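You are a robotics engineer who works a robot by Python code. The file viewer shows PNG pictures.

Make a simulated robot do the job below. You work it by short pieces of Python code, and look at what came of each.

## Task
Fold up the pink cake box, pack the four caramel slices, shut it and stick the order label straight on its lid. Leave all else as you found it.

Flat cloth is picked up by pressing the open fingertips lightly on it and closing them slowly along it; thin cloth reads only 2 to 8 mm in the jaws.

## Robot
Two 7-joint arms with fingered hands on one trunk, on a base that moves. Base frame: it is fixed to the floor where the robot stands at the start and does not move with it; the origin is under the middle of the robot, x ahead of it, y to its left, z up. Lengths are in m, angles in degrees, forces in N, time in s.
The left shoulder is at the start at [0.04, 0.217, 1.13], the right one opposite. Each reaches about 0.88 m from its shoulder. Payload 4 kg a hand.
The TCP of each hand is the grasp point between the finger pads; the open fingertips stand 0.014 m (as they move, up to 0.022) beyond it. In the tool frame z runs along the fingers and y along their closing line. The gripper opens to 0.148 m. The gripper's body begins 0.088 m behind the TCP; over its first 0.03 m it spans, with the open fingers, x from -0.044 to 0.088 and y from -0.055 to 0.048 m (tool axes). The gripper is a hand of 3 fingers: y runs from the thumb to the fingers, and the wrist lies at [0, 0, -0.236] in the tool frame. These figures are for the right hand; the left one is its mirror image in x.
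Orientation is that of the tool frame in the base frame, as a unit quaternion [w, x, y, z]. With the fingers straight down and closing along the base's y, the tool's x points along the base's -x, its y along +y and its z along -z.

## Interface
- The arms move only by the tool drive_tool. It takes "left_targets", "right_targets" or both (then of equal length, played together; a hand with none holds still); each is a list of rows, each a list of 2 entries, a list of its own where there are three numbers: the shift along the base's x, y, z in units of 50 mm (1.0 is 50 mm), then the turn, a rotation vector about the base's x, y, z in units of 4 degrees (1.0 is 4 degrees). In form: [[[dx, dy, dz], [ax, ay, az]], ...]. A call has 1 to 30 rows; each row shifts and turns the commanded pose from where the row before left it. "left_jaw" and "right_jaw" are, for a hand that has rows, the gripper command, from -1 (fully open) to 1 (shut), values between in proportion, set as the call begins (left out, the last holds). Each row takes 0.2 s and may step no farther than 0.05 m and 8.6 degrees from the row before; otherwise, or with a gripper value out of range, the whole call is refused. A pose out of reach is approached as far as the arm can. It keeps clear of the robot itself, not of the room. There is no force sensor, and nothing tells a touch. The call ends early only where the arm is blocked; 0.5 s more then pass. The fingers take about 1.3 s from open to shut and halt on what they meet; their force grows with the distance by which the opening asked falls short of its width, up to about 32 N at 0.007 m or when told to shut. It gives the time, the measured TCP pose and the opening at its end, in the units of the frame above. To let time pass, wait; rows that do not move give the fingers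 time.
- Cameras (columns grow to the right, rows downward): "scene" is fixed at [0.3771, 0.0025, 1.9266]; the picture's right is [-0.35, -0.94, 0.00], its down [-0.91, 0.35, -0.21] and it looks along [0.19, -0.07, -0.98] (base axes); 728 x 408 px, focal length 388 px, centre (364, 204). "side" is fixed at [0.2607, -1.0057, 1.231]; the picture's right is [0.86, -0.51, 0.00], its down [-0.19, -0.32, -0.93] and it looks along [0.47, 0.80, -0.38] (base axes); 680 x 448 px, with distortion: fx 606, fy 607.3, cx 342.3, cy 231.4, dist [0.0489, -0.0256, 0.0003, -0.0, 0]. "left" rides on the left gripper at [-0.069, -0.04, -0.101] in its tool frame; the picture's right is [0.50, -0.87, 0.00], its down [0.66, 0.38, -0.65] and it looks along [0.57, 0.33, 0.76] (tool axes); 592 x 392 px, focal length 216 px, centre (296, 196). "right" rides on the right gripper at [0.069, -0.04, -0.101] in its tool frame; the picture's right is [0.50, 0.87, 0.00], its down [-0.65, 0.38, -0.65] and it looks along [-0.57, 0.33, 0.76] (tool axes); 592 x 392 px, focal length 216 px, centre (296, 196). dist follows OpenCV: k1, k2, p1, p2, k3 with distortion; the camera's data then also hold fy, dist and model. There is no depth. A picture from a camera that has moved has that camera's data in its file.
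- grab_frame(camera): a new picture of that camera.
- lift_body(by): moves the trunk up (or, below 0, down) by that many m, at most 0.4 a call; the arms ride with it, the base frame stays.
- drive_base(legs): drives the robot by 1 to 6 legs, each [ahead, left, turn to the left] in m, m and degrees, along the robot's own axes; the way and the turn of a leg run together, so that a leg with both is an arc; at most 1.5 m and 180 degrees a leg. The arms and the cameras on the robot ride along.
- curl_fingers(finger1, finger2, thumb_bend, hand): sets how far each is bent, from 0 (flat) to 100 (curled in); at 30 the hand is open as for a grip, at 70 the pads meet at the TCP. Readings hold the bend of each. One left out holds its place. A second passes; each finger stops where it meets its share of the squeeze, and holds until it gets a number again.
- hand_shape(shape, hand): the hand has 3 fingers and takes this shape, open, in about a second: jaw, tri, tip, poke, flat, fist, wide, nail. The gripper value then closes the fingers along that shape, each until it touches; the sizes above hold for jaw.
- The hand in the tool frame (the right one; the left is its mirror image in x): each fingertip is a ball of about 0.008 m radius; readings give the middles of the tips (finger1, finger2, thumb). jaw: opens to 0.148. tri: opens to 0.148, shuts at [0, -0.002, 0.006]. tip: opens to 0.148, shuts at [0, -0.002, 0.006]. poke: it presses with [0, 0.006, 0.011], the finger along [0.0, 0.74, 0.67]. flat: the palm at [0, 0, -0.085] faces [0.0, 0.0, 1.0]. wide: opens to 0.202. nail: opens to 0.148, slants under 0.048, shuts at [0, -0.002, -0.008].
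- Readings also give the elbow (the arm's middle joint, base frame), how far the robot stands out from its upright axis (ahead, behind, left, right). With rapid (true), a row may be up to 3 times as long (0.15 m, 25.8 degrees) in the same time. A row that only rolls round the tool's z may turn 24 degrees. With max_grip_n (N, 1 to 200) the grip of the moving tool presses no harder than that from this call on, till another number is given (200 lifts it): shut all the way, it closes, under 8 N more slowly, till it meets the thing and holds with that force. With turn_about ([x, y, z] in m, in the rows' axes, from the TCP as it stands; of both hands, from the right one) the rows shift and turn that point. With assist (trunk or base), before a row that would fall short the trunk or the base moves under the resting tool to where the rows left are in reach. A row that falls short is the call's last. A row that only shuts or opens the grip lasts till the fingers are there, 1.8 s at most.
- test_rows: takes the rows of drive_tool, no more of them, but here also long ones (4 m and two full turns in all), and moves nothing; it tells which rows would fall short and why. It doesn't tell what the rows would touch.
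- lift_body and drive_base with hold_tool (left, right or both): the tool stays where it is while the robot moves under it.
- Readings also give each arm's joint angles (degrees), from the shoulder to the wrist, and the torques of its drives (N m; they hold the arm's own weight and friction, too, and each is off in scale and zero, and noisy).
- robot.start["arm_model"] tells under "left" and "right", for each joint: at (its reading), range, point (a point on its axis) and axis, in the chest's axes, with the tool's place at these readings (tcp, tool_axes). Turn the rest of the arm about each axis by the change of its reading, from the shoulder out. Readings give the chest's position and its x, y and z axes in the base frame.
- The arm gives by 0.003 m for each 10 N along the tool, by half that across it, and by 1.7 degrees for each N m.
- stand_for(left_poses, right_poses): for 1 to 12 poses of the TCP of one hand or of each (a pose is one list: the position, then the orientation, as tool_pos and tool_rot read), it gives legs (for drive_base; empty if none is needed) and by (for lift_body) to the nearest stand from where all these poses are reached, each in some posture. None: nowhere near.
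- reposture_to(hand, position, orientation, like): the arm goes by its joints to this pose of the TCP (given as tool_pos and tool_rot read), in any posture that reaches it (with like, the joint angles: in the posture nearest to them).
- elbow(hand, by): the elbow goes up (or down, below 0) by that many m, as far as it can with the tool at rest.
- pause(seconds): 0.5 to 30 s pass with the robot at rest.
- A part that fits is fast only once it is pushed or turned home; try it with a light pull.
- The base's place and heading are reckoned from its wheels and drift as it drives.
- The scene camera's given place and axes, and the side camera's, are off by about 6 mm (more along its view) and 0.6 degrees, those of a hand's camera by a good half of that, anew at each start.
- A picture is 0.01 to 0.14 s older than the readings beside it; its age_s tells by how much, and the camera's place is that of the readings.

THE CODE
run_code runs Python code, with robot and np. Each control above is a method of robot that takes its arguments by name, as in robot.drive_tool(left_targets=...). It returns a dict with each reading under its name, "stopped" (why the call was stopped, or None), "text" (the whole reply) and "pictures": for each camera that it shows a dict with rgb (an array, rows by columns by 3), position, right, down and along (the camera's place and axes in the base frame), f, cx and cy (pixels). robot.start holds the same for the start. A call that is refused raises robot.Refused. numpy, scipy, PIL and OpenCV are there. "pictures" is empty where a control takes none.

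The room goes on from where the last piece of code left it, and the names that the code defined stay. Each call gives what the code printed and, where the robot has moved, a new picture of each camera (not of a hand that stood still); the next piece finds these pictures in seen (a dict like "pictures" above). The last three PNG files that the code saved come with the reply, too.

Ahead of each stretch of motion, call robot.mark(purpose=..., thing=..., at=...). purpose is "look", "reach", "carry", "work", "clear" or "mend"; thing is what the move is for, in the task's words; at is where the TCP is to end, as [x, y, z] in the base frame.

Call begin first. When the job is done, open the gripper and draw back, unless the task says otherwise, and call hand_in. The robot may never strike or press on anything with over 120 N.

Request:
begin()

```text
The code runs in /workdir/runs/start0.
clock: 0.0
left_tool_pos: [0.5698, 0.0964, 1.0292]
left_tool_rot: [0.0, 0.0, 1.0, 0.0]
left_opening: 0.1482
left_shape: jaw
left_bend: [30.0, 30.0, 30.0]
left_fingertips: [[-0.0713, 0.0414, 0.005], [0.0715, 0.0408, 0.0063], [0.0003, -0.0821, 0.0053]]
left_joint angles: [110.8, 18.2, -101.2, 73.0, -106.4, 111.5, -73.1]
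left_joint torques: [19.14, -0.14, 6.36, -1.32, 0.02, -0.22, -0.06]
left_elbow: [0.3747, 0.302, 1.2526]
right_tool_pos: [0.3968, -0.2183, 1.0857]
right_tool_rot: [0.0, 0.0, 1.0, 0.0]
right_opening: 0.148
right_shape: jaw
right_bend: [30.0, 30.0, 30.0]
right_fingertips: [[0.0702, 0.0414, 0.0062], [-0.0711, 0.0421, 0.0064], [0.0003, -0.0828, 0.0063]]
right_joint angles: [108.0, 46.4, -74.7, 115.6, -119.9, 140.4, 110.8]
right_joint torques: [13.77, -1.04, 5.91, -1.32, -0.1, 0.13, -0.05]
right_elbow: [0.2969, -0.4615, 1.2196]
trunk travel left (down, up): [-0.3, 0.206]
robot x, y, heading: [-0.002, 0.0008, 0.1]
stands out: [0.664, 0.276, 0.376, 0.533]
chest position: [0.0058, -0.0007, 1.1285]
chest axes: [[1.0, 0.0, -0.0047], [0.0, 1.0, 0.0008], [0.0047, -0.0008, 1.0]]
at 0 s; pictures: scene, right, left, side
```

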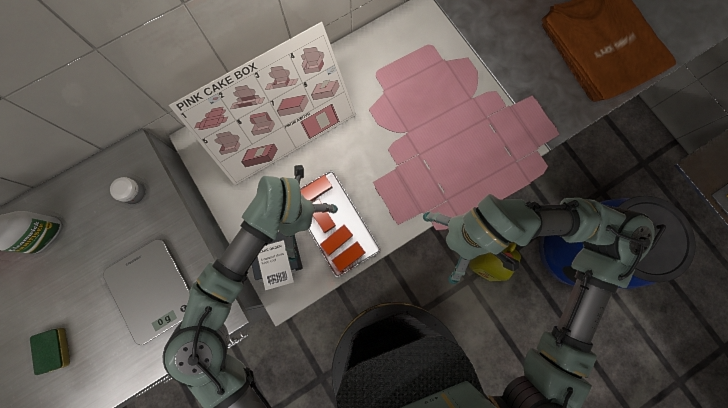

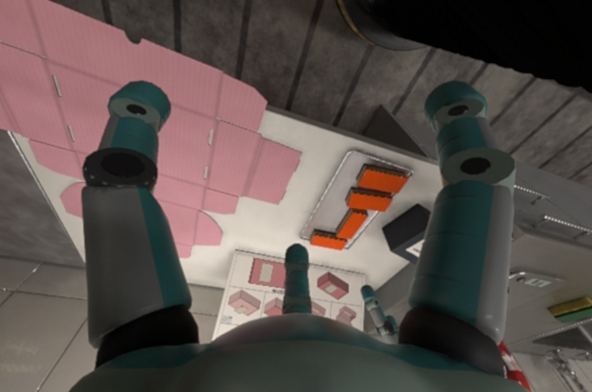

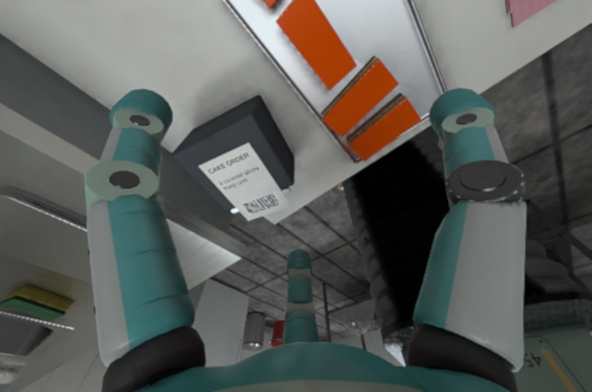

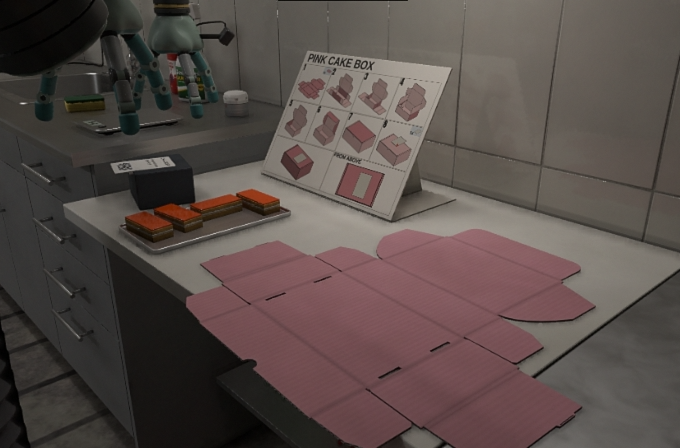

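```python
from PIL import Image
import cv2, json
print(robot.start.keys())
P=robot.start['pictures']
for k,v in P.items():
    print(k,{a:b for a,b in v.items() if a!='rgb'})
def crop(img,box,s,name,gain=1.0):
    x0,y0,x1,y1=box
    c=img[y0:y1,x0:x1]
    c=cv2.resize(c,None,fx=s,fy=s,interpolation=cv2.INTER_CUBIC)
    c=np.clip(c.astype(float)*gain,0,255).astype(np.uint8)
    Image.fromarray(c).save(name)
crop(P['scene']['rgb'],(160,10,370,200),6,'a.png',1.3)
crop(P['side']['rgb'],(250,40,470,230),6,'b.png',1.5)
crop(P['scene']['rgb'],(350,30,580,260),5,'c.png',1.4)
print(robot.start['arm_model'])
print(robot.start['text'])
```

```text
dict_keys(['stopped', 'text', 'clock', 'left_tool_pos', 'left_tool_rot', 'left_opening', 'left_shape', 'left_bend', 'left_fingertips', 'left_joint angles', 'left_joint torques', 'left_elbow', 'right_tool_pos', 'right_tool_rot', 'right_opening', 'right_shape', 'right_bend', 'right_fingertips', 'right_joint angles', 'right_joint torques', 'right_elbow', 'trunk travel left (down, up)', 'robot x, y, heading', 'stands out', 'chest position', 'chest axes', 'pictures', 'arm_model'])
scene {'position': array([0.3771, 0.0025, 1.9266]), 'right': array([-0.3537, -0.9354,  0.    ]), 'down': array([-0.9149,  0.3459, -0.2079]), 'along': array([ 0.1945, -0.0735, -0.9782]), 'f': 387.9, 'cx': 364.0, 'cy': 204.0, 'age_s': 0.058}
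right {'position': array([ 0.3286, -0.2584,  1.1864]), 'right': array([-0.5008,  0.8656,  0.0021]), 'down': array([0.6559, 0.3779, 0.6534]), 'along': array([ 0.5648,  0.3287, -0.757 ]), 'f': 216.4, 'cx': 296.0, 'cy': 196.0, 'age_s': 0.041}
left {'position': array([0.6383, 0.0557, 1.1288]), 'right': array([-0.4988, -0.8667, -0.001 ]), 'down': array([-0.6559,  0.3766,  0.6542]), 'along': array([-0.5667,  0.3269, -0.7563]), 'f': 216.4, 'cx': 296.0, 'cy': 196.0, 'age_s': 0.036}
side {'position': array([ 0.2607, -1.0057,  1.231 ]), 'right': array([ 0.8611, -0.5085,  0.    ]), 'down': array([-0.1913, -0.3239, -0.9265]), 'along': array([ 0.4711,  0.7978, -0.3762]), 'f': 606.0, 'cx': 342.3, 'cy': 231.4, 'fy': 607.3, 'dist': array([ 0.0489, -0.0256,  0.0003, -0.    ,  0.    ]), 'model': 'radial', 'age_s': 0.111}
{'left': {'at': [110.77, 18.18, -101.23, 73.05, -106.4, 111.55, -73.1], 'range': [[-66.0, 170.0], [-23.0, 147.0], [-147.0, 147.0], [2.0, 144.0], [-164.0, 164.0], [-164.0, 164.0], [-172.0, 172.0]], 'point': [[0.0346, 0.1473, 0.0009], [0.0346, 0.2174, 0.0008], [0.1318, 0.2516, 0.0382], [0.3692, 0.3035, 0.1232], [0.4448, 0.2495, 0.1364], [0.5579, 0.0983, 0.1424], [0.5584, 0.0982, 0.0874]], 'axis': [[0.0, -1.0, 0.0008], [-0.3591, 0.0007, 0.9333], [-0.8867, -0.3123, -0.3409], [0.2955, 0.1843, -0.9374], [-0.5987, 0.8004, -0.0314], [0.2467, 0.8291, 0.5016], [-0.009, 0.0009, 1.0]], 'slides': [False, False, False, False, False, False, False], 'tcp': [0.56, 0.0981, -0.0933], 'tool_axes': [[-1.0, -0.0006, -0.009], [-0.0006, 1.0, -0.0009], [0.009, -0.0009, -1.0]]}, 'right': {'at': [107.95, 46.37, -74.71, 115.56, -119.88, 140.41, 110.77], 'range': [[-66.0, 170.0], [-23.0, 147.0], [-147.0, 147.0], [2.0, 144.0], [-164.0, 164.0], [-164.0, 164.0], [-172.0, 172.0]], 'point': [[0.0346, -0.1455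, 0.0011], [0.0346, -0.2157, 0.0012], [0.1065, -0.295, 0.0249], [0.2915, -0.46, 0.0942], [0.3382, -0.3898, 0.1354], [0.3837, -0.2173, 0.1976], [0.3842, -0.2174, 0.1426]], 'axis': [[0.0, -1.0, 0.0008], [0.3127, -0.0007, -0.9499], [0.6554, -0.7236, 0.2163], [-0.483, -0.1814, 0.8566], [0.241, 0.913, 0.3292], [-0.3031, 0.8093, -0.5032], [0.0083, -0.0006, -1.0]], 'slides': [False, False, False, False, False, False, False], 'tcp': [0.3857, -0.2175, -0.038], 'tool_axes': [[-1.0, -0.0003, -0.0083], [-0.0003, 1.0, -0.0006], [0.0083, -0.0006, -1.0]]}}
clock: 0.0
left_tool_pos: [0.5698, 0.0964, 1.0292]
left_tool_rot: [0.0, 0.0, 1.0, 0.0]
left_opening: 0.1482
left_shape: jaw
left_bend: [30.0, 30.0, 30.0]
left_fingertips: [[-0.0713, 0.0414, 0.005], [0.0715, 0.0408, 0.0063], [0.0003, -0.0821, 0.0053]]
left_joint angles: [110.8, 18.2, -101.2, 73.0, -106.4, 111.5, -73.1]
left_joint torques: [19.14, -0.14, 6.36, -1.32, 0.02, -0.22, -0.06]
left_elbow: [0.3747, 0.302, 1.2526]
right_tool_pos: [0.3968, -0.2183, 1.0857]
right_tool_rot: [0.0, 0.0, 1.0, 0.0]
right_opening: 0.148
right_shape: jaw
right_bend: [30.0, 30.0, 30.0]
right_fingertips: [[0.0702, 0.0414, 0.0062], [-0.0711, 0.0421, 0.0064], [0.0003, -0.0828, 0.0063]]
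right_joint angles: [108.0, 46.4, -74.7, 115.6, -119.9, 140.4, 110.8]
right_joint torques: [13.77, -1.04, 5.91, -1.32, -0.1, 0.13, -0.05]
right_elbow: [0.2969, -0.4615, 1.2196]
trunk travel left (down, up): [-0.3, 0.206]
robot x, y, heading: [-0.002, 0.0008, 0.1]
stands out: [0.664, 0.276, 0.376, 0.533]
chest position: [0.0058, -0.0007, 1.1285]
chest axes: [[1.0, 0.0, -0.0047], [0.0, 1.0, 0.0008], [0.0047, -0.0008, 1.0]]
at 0 s; pictures: a.png, b.png, c.png
```

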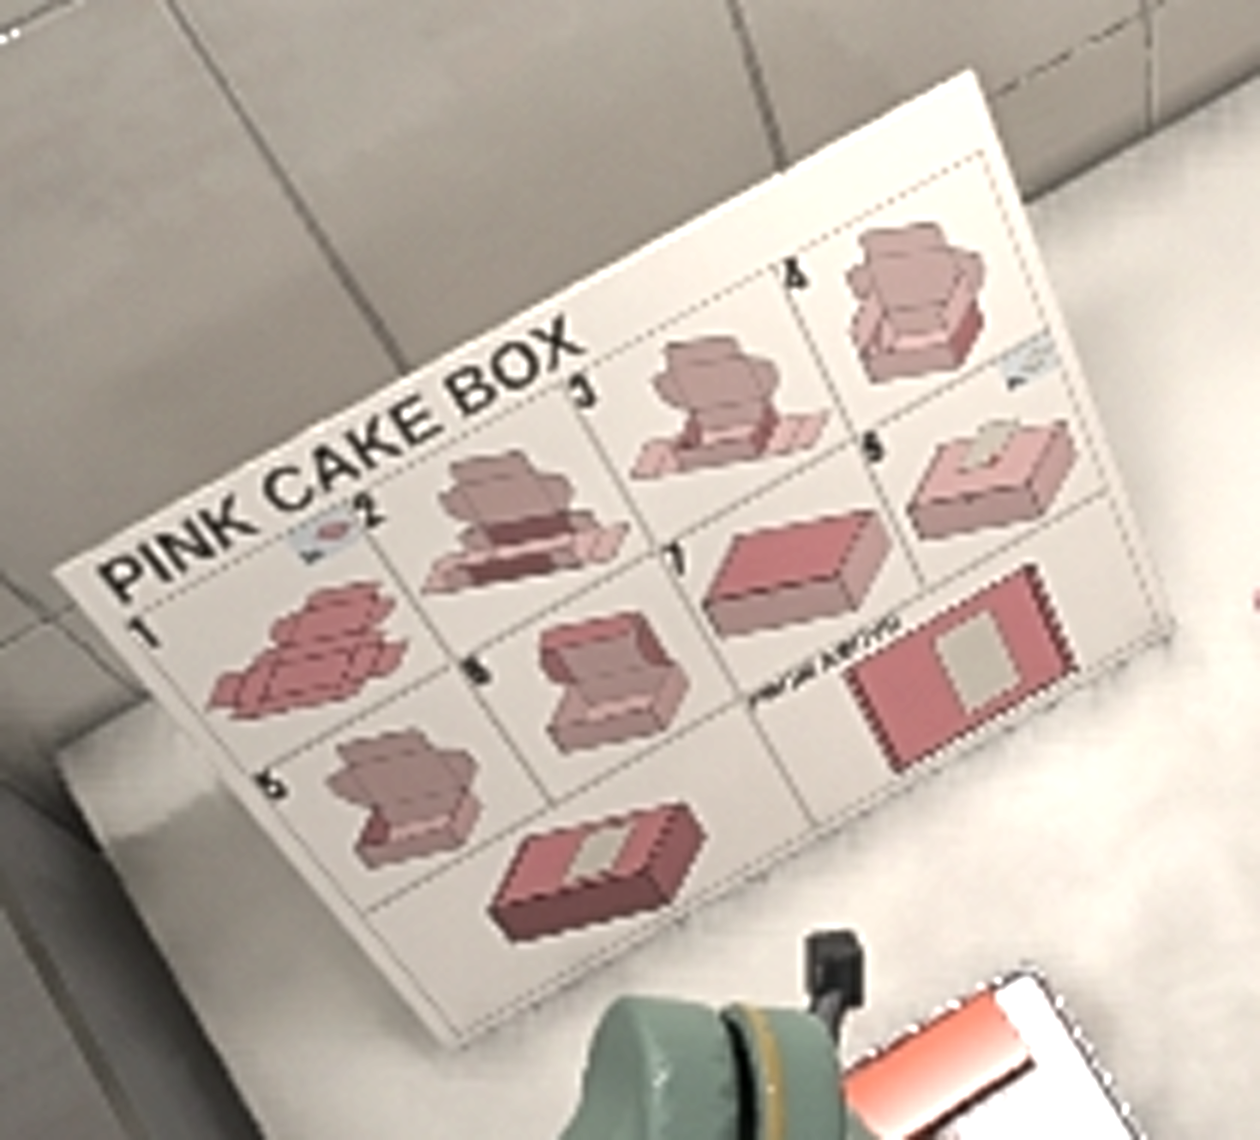

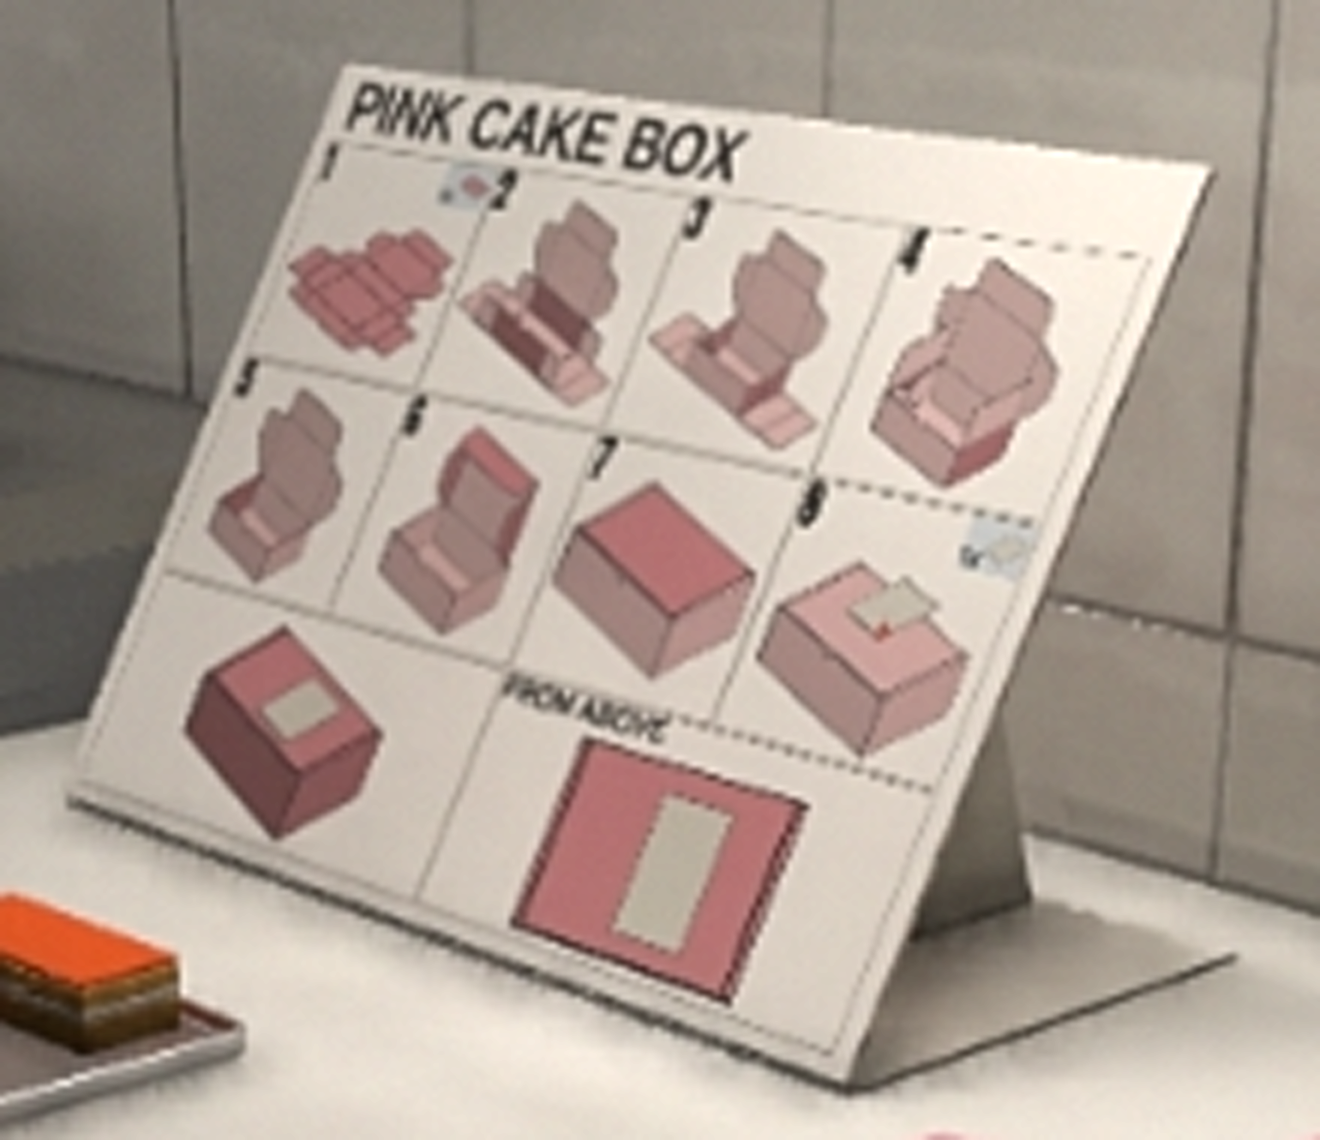

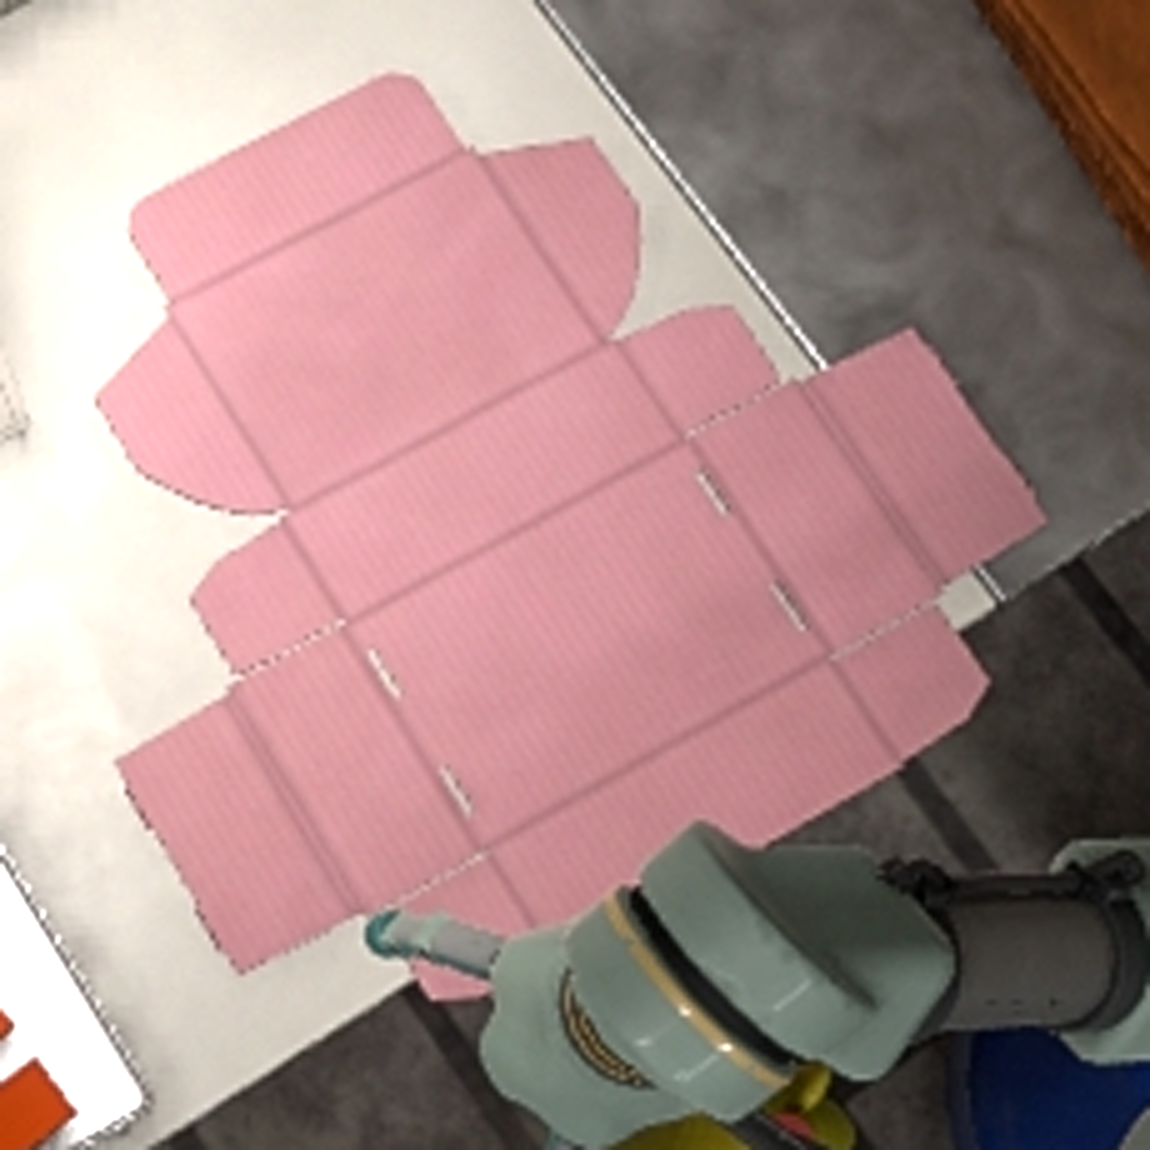

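```python
crop(P['side']['rgb'],(170,210,430,448),5,'a.png',1.7)
crop(P['side']['rgb'],(360,210,620,448),5,'b.png',1.7)
crop(P['right']['rgb'],(0,0,330,280),4,'c.png',1.5)
```

```text
at 0 s; pictures: a.png, b.png, c.png
```

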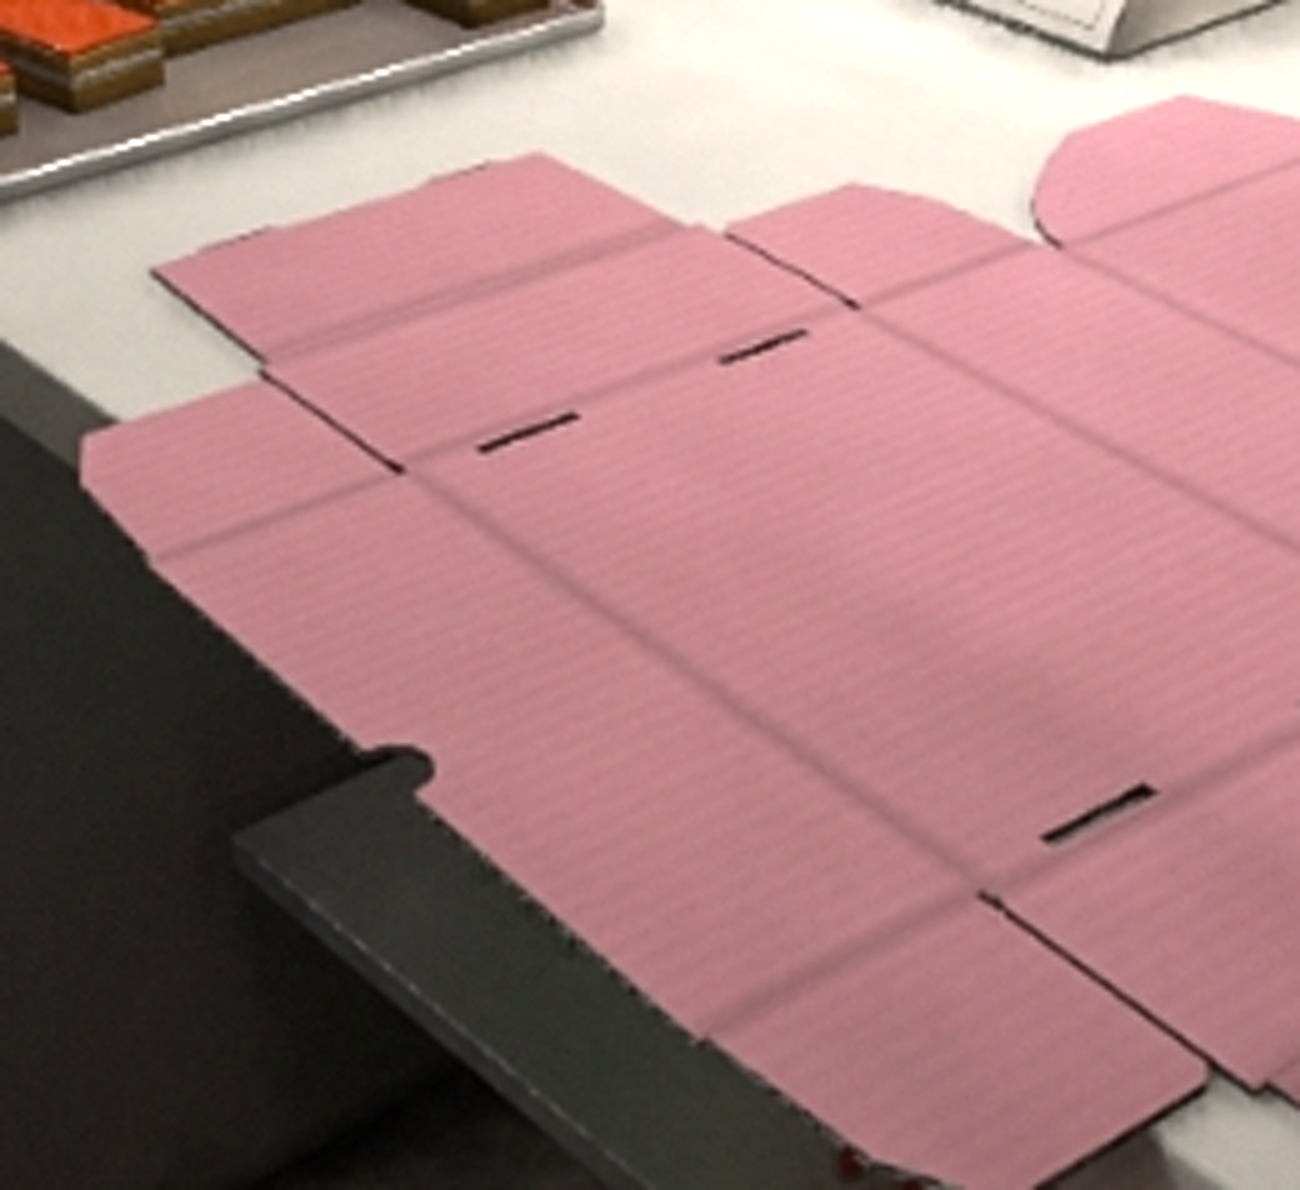

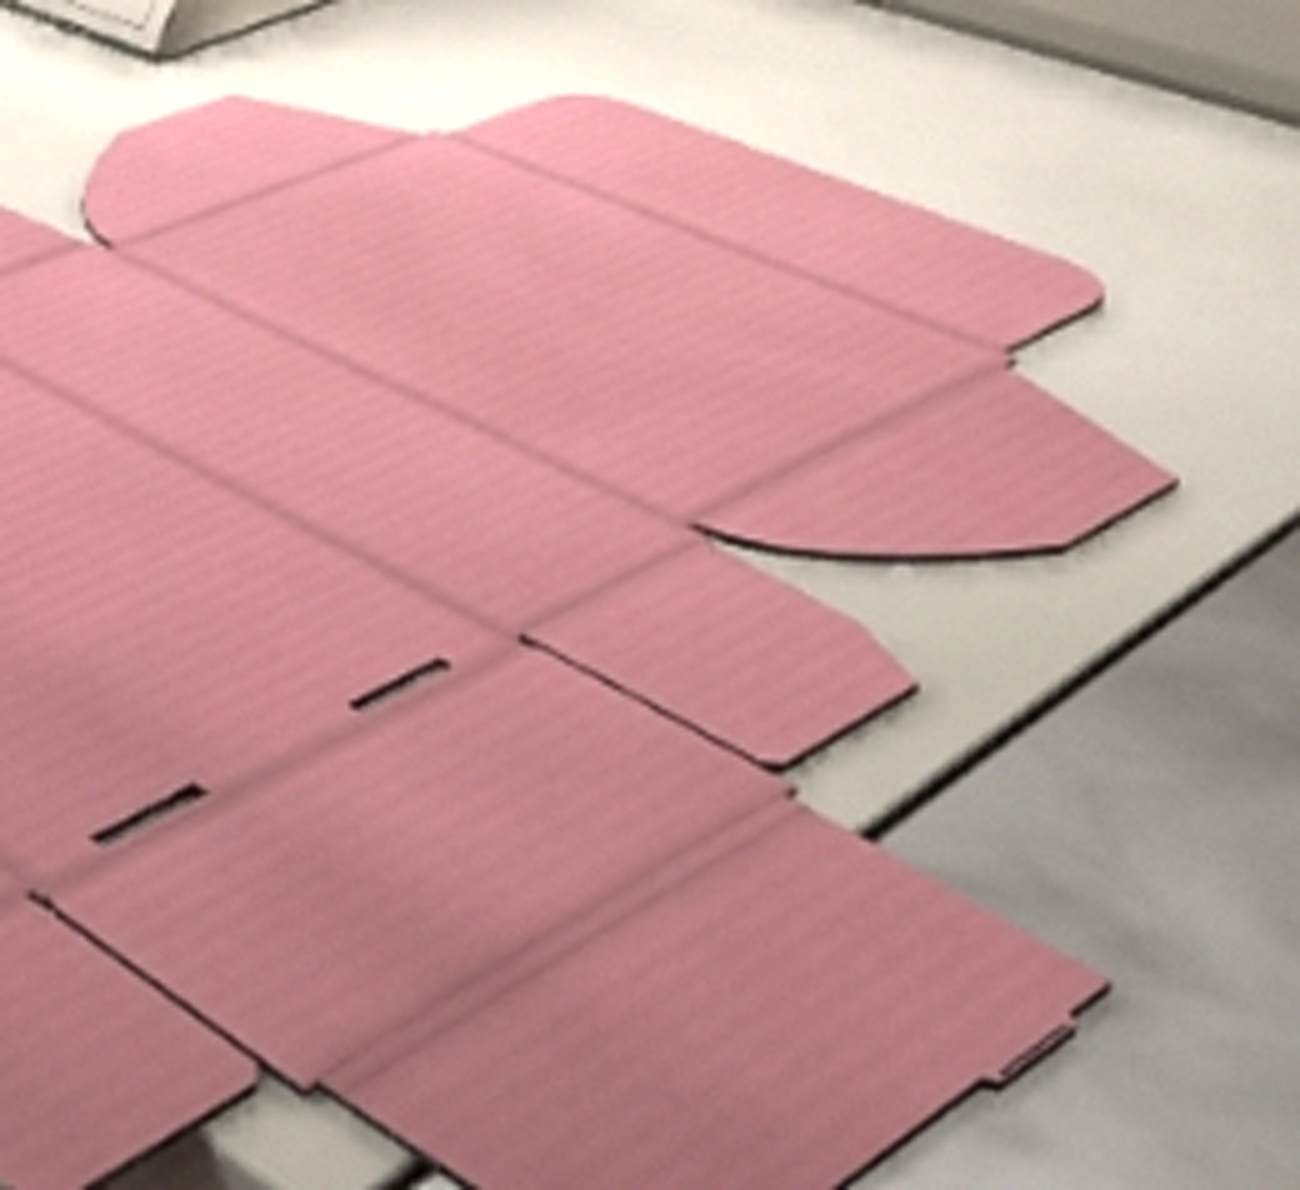

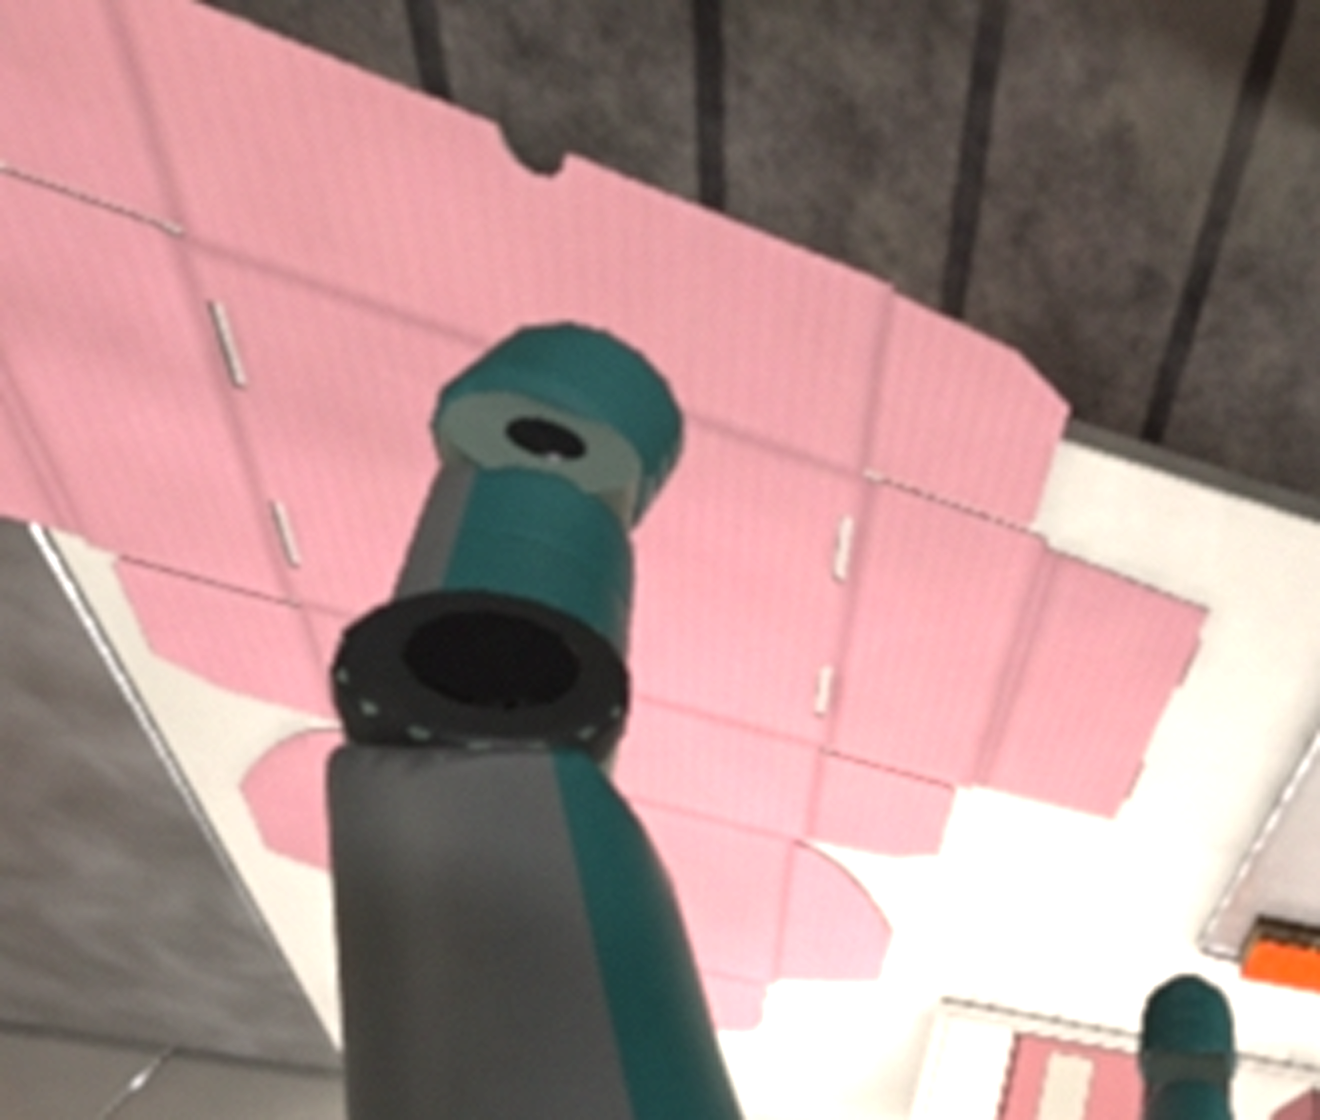

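```python
from scipy.optimize import least_squares
from scipy.spatial.transform import Rotation as Rot
np.set_printoptions(precision=4,suppress=True,linewidth=160)
def ray(c,u,v):
    fx=c['f'];fy=c.get('fy',fx)
    x=(u-c['cx'])/fx;y=(v-c['cy'])/fy
    if 'dist' in c:
        p=cv2.undistortPoints(np.array([[[x,y]]],float),np.eye(3),np.array(c['dist'],float))[0,0];x,y=p
    d=np.array(c['right'])*x+np.array(c['down'])*y+np.array(c['along'])
    return np.array(c['position']),d/np.linalg.norm(d)
def proj(c,p):
    p=np.atleast_2d(np.array(p,float))-c['position']
    z=p@c['along'];x=p@c['right']/z;y=p@c['down']/z
    if 'dist' in c:
        k1,k2,p1,p2,k3=c['dist'];r=x*x+y*y;s=1+k1*r+k2*r*r+k3*r**3
        x,y=x*s+2*p1*x*y+p2*(r+2*x*x),y*s+p1*(r+2*y*y)+2*p2*x*y
    return np.stack([c['cx']+c['f']*x,c['cy']+c.get('fy',c['f'])*y],1)
def onz(c,u,v,z):
    o,d=ray(c,u,v);return o+d*(z-o[2])/d[2]
def tri(rs):
    A=np.zeros((3,3));b=np.zeros(3)
    for o,d in rs:
        M=np.eye(3)-np.outer(d,d);A+=M;b+=M@o
    p=np.linalg.solve(A,b)
    return p,[np.linalg.norm(np.cross(p-o,d)) for o,d in rs]
sc=lambda u,v:(350+u/5,30+v/5)
sa=lambda u,v:(170+u/5,210+v/5)
sb=lambda u,v:(360+u/5,210+v/5)
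rr=lambda u,v:(u/4,v/4)
pts={
'base_FL':dict(scene=sc(487,853),side=sa(405,470),right=rr(866,474)),
'base_BL':dict(scene=sc(346,622),side=sa(860,307),right=rr(820,748)),
'base_FR':dict(scene=sc(832,659),side=sa(980,892),right=rr(185,233)),
'base_BR':dict(scene=sc(686,437),side=sb(520,635),right=rr(302,606)),
'L_in_F':dict(scene=sc(240,974),side=sa(150,270),right=rr(1211,609)),
'L_in_B':dict(scene=sc(116,763),side=sa(540,152),right=rr(1114,817)),
'R_in_B':dict(scene=sc(911,327),side=sb(1112,984)),
'lidflapL':dict(scene=sc(95,402),side=sb(230,95),right=rr(880,978)),
'lidflapR':dict(scene=sc(592,138),side=sb(1180,481)),
'lid_hL':dict(scene=sc(289,511),side=sb(112,247),right=rr(795,841)),
'lid_hR':dict(scene=sc(609,340),side=sb(690,524)),
'lid_fL':dict(scene=sc(168,305),side=sb(432,131)),
'lid_fR':dict(scene=sc(471,148),side=sb(1012,355)),
'slotLF':dict(scene=sc(457,791),side=sa(528,432),right=rr(843,548)),
'slotLB':dict(scene=sc(384,673),side=sa(763,346),right=rr(824,691)),
'slotRF':dict(scene=sc(790,607),side=sa(1100,815),right=rr(228,343)),
'slotRB':dict(scene=sc(712,494),side=sb(400,685),right=rr(286,534)),
'earFL':dict(scene=sc(426,998),side=sa(80,437),right=rr(1071,408)),
'earBR':dict(scene=sc(735,307),side=sb(919,686),right=rr(153,655)),
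}
for k,o in pts.items():
    p,e=tri([ray(P[c],*uv) for c,uv in o.items()])
    print(k,p,np.round(e,4))
```

```text
base_FL [ 0.5214 -0.3081  0.8235] [0.0033 0.0054 0.0057]
base_BL [ 0.6807 -0.2856  0.8234] [0.0028 0.0051 0.0056]
base_FR [ 0.5577 -0.5468  0.8223] [0.0038 0.0045 0.0055]
base_BR [ 0.7176 -0.5229  0.823 ] [0.0048 0.0047 0.0068]
L_in_F [ 0.5037 -0.1475  0.8243] [0.0027 0.0042 0.006 ]
L_in_B [ 0.6471 -0.1259  0.8241] [0.0025 0.0054 0.0062]
R_in_B [ 0.7338 -0.687   0.8271] [0.0015 0.0015]
lidflapL [ 0.8663 -0.1961  0.8228] [0.0026 0.006  0.0065]
lidflapR [ 0.9215 -0.5553  0.8279] [0.0016 0.0016]
lid_hL [ 0.7587 -0.2803  0.8229] [0.003  0.0051 0.0057]
lid_hR [ 0.7905 -0.5079  0.8293] [0.0012 0.0012]
lid_fL [ 0.9079 -0.2628  0.8285] [0.0005 0.0005]
lid_fR [ 0.9421 -0.4812  0.8281] [0.0017 0.0017]
slotLF [ 0.5604 -0.3066  0.8236] [0.0027 0.0045 0.0058]
slotLB [ 0.6426 -0.2939  0.8236] [0.0032 0.0047 0.0061]
slotRF [ 0.5956 -0.5377  0.8225] [0.0032 0.0049 0.0059]
slotRB [ 0.6782 -0.5246  0.8224] [0.0029 0.0047 0.0054]
earFL [ 0.4532 -0.2427  0.8236] [0.0022 0.0032 0.0047]
earBR [ 0.786  -0.5881  0.8229] [0.0043 0.0042 0.0059]
at 0 s; pictures: none, as the robot has not moved
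```

```python
def ortho(c,z,xr,yr,res,grid=0.1,gain=1.3,o=(0,0),yaw=0):
    xs=np.arange(xr[1],xr[0],-res);ys=np.arange(yr[1],yr[0],-res)
    X,Y=np.meshgrid(xs,ys,indexing='ij')
    cs,sn=np.cos(yaw),np.sin(yaw)
    W=np.stack([o[0]+cs*X-sn*Y,o[1]+sn*X+cs*Y,np.full(X.shape,z)],-1).reshape(-1,3)
    uv=proj(c,W).reshape(X.shape+(2,)).astype(np.float32)-0.5
    im=cv2.remap(c['rgb'],uv[...,0],uv[...,1],cv2.INTER_CUBIC)
    im=np.clip(im.astype(float)*gain,0,255).astype(np.uint8).copy()
    if grid:
        for x in np.arange(np.ceil(xr[0]/grid)*grid,xr[1],grid):
            r=int(round((xr[1]-x)/res));im[r:r+1,::4]=(0,255,255);cv2.putText(im,'%.2f'%x,(2,r-2),0,0.4,(0,255,0),1)
        for y in np.arange(np.ceil(yr[0]/grid)*grid,yr[1],grid):
            r=int(round((yr[1]-y)/res));im[::4,r:r+1]=(0,255,255);cv2.putText(im,'%.2f'%y,(r+2,12),0,0.4,(0,255,0),1)
    return im
def save(im,n): Image.fromarray(im).save(n)
save(ortho(P['scene'],0.825,(0.3,1.2),(-0.9,0.5),0.00125,gain=1.1),'a.png')
save(ortho(P['scene'],0.1,(-0.5,0.9),(-1.5,0.5),0.002,gain=2.2),'b.png')
crop(P['side']['rgb'],(0,0,260,260),5,'c.png',2)
```

```text
at 0 s; pictures: a.png, b.png, c.png
```

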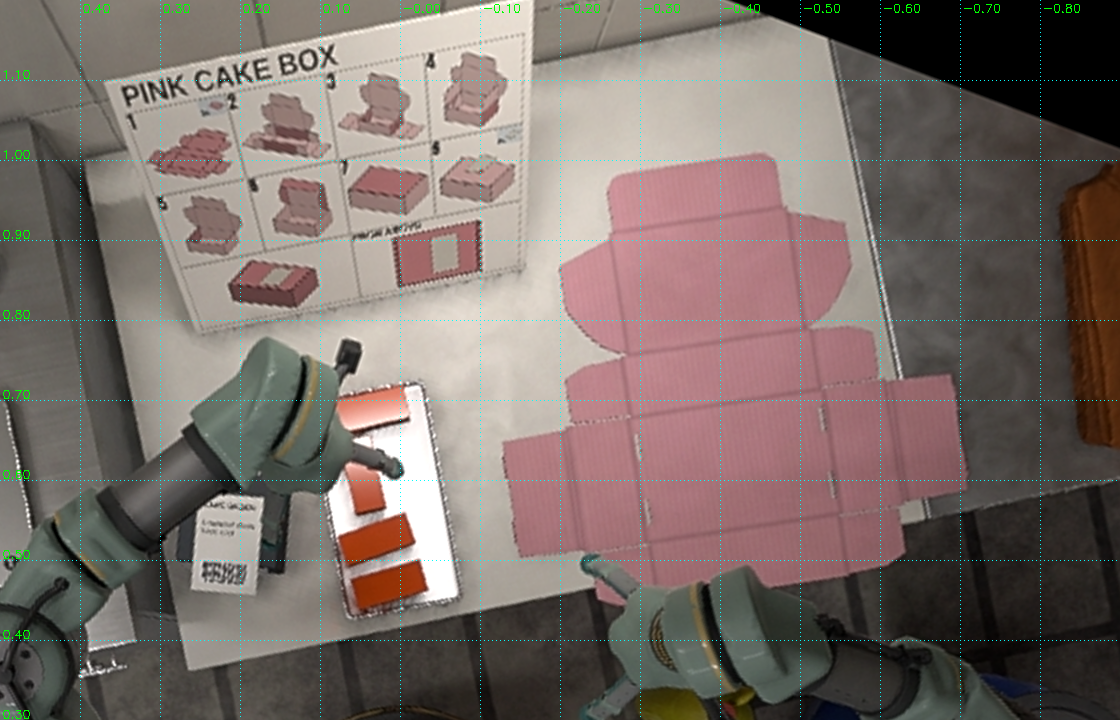

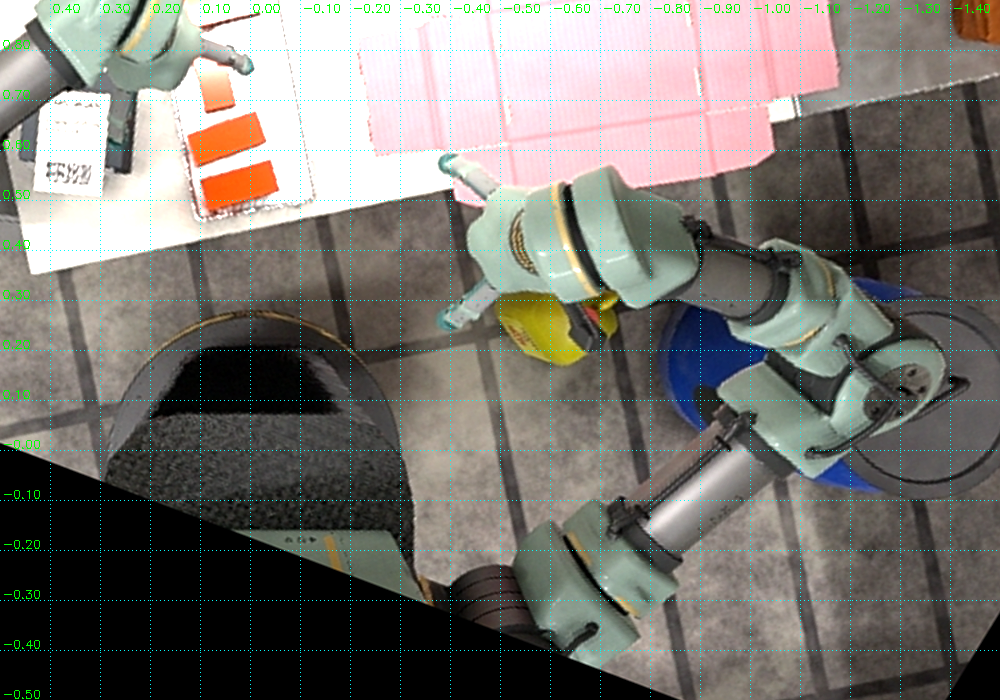

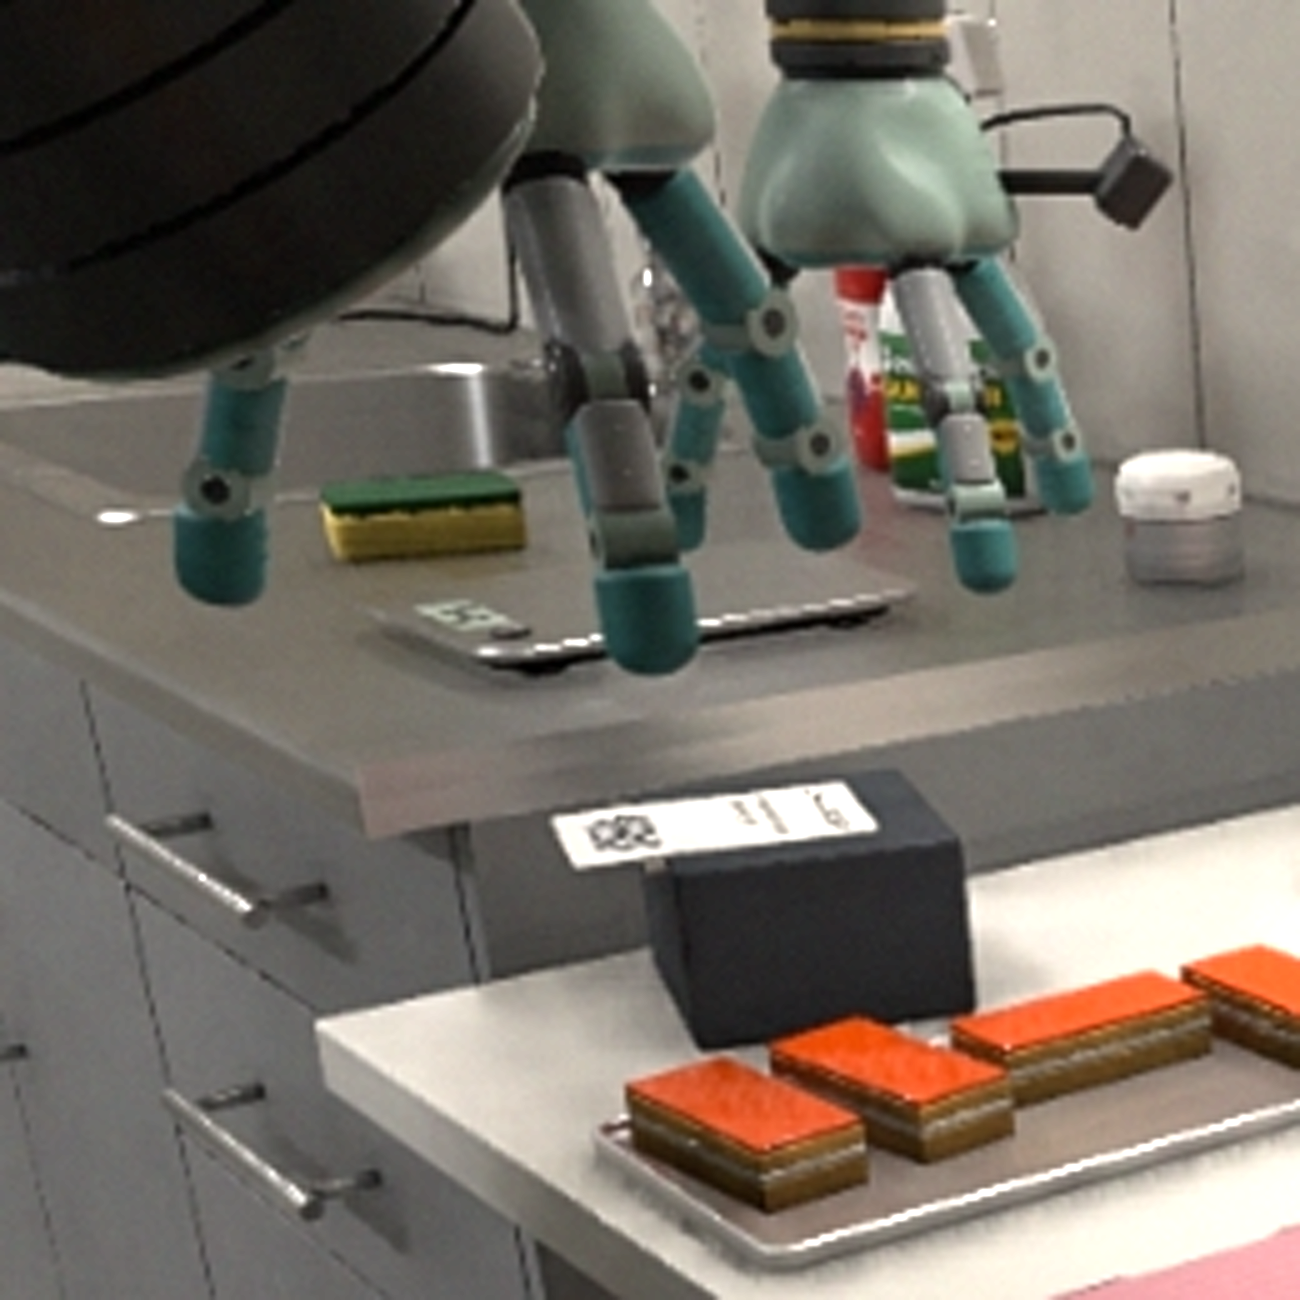

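```python
def adj(c,d):
    c2=dict(c);R=Rot.from_rotvec(d[3:6]).as_matrix()
    c2['position']=np.array(c['position'])+d[:3]
    for k in('right','down','along'): c2[k]=R@np.array(c[k])
    return c2
def Rq(q): return Rot.from_quat([q[1],q[2],q[3],q[0]]).as_matrix()
S=robot.start
def tips(S,h): return np.array(S[h+'_tool_pos'])+np.array(S[h+'_fingertips'])@Rq(S[h+'_tool_rot']).T
print(tips(S,'left'),tips(S,'right'))
for h in('left','right'):
    print(h,'side',proj(P['side'],tips(S,h))*5,'scene',proj(P['scene'],tips(S,h)))
    print('own',proj(P[h],tips(S,h)))
save(ortho(P['scene'],0.825,(-0.2,0.42),(-0.32,0.32),0.0005,grid=0.05,gain=1.3,o=(0.62,-0.415),yaw=np.radians(8.6)),'a.png')
crop(P['left']['rgb'],(150,0,592,260),3,'b.png',1.5)
crop(P['scene']['rgb'],(240,160,400,320),7,'c.png',1.0)
```

```text
[[0.6411 0.1378 1.0242]
 [0.4983 0.1372 1.0229]
 [0.5695 0.0143 1.0239]] [[ 0.3266 -0.1769  1.0795]
 [ 0.4679 -0.1762  1.0793]
 [ 0.3965 -0.3011  1.0794]]
left side [[1050.7711  501.0864]
 [ 668.9382  538.8846]
 [ 969.8602  576.1361]] scene [[271.6826 201.0096]
 [291.0297 257.4037]
 [330.638  210.6337]]
own [[145.7732 114.411 ]
 [295.1881 257.9164]
 [441.1814 115.275 ]]
right side [[219.9902 580.6315]
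 [802.9942 529.5431]
 [633.7633 648.1478]] scene [[450.5657 278.7177]
 [424.936  218.1097]
 [489.7542 228.2176]]
own [[440.8115 114.0523]
 [297.3509 256.772 ]
 [149.7172 110.6952]]
at 0 s; pictures: a.png, b.png, c.png
```

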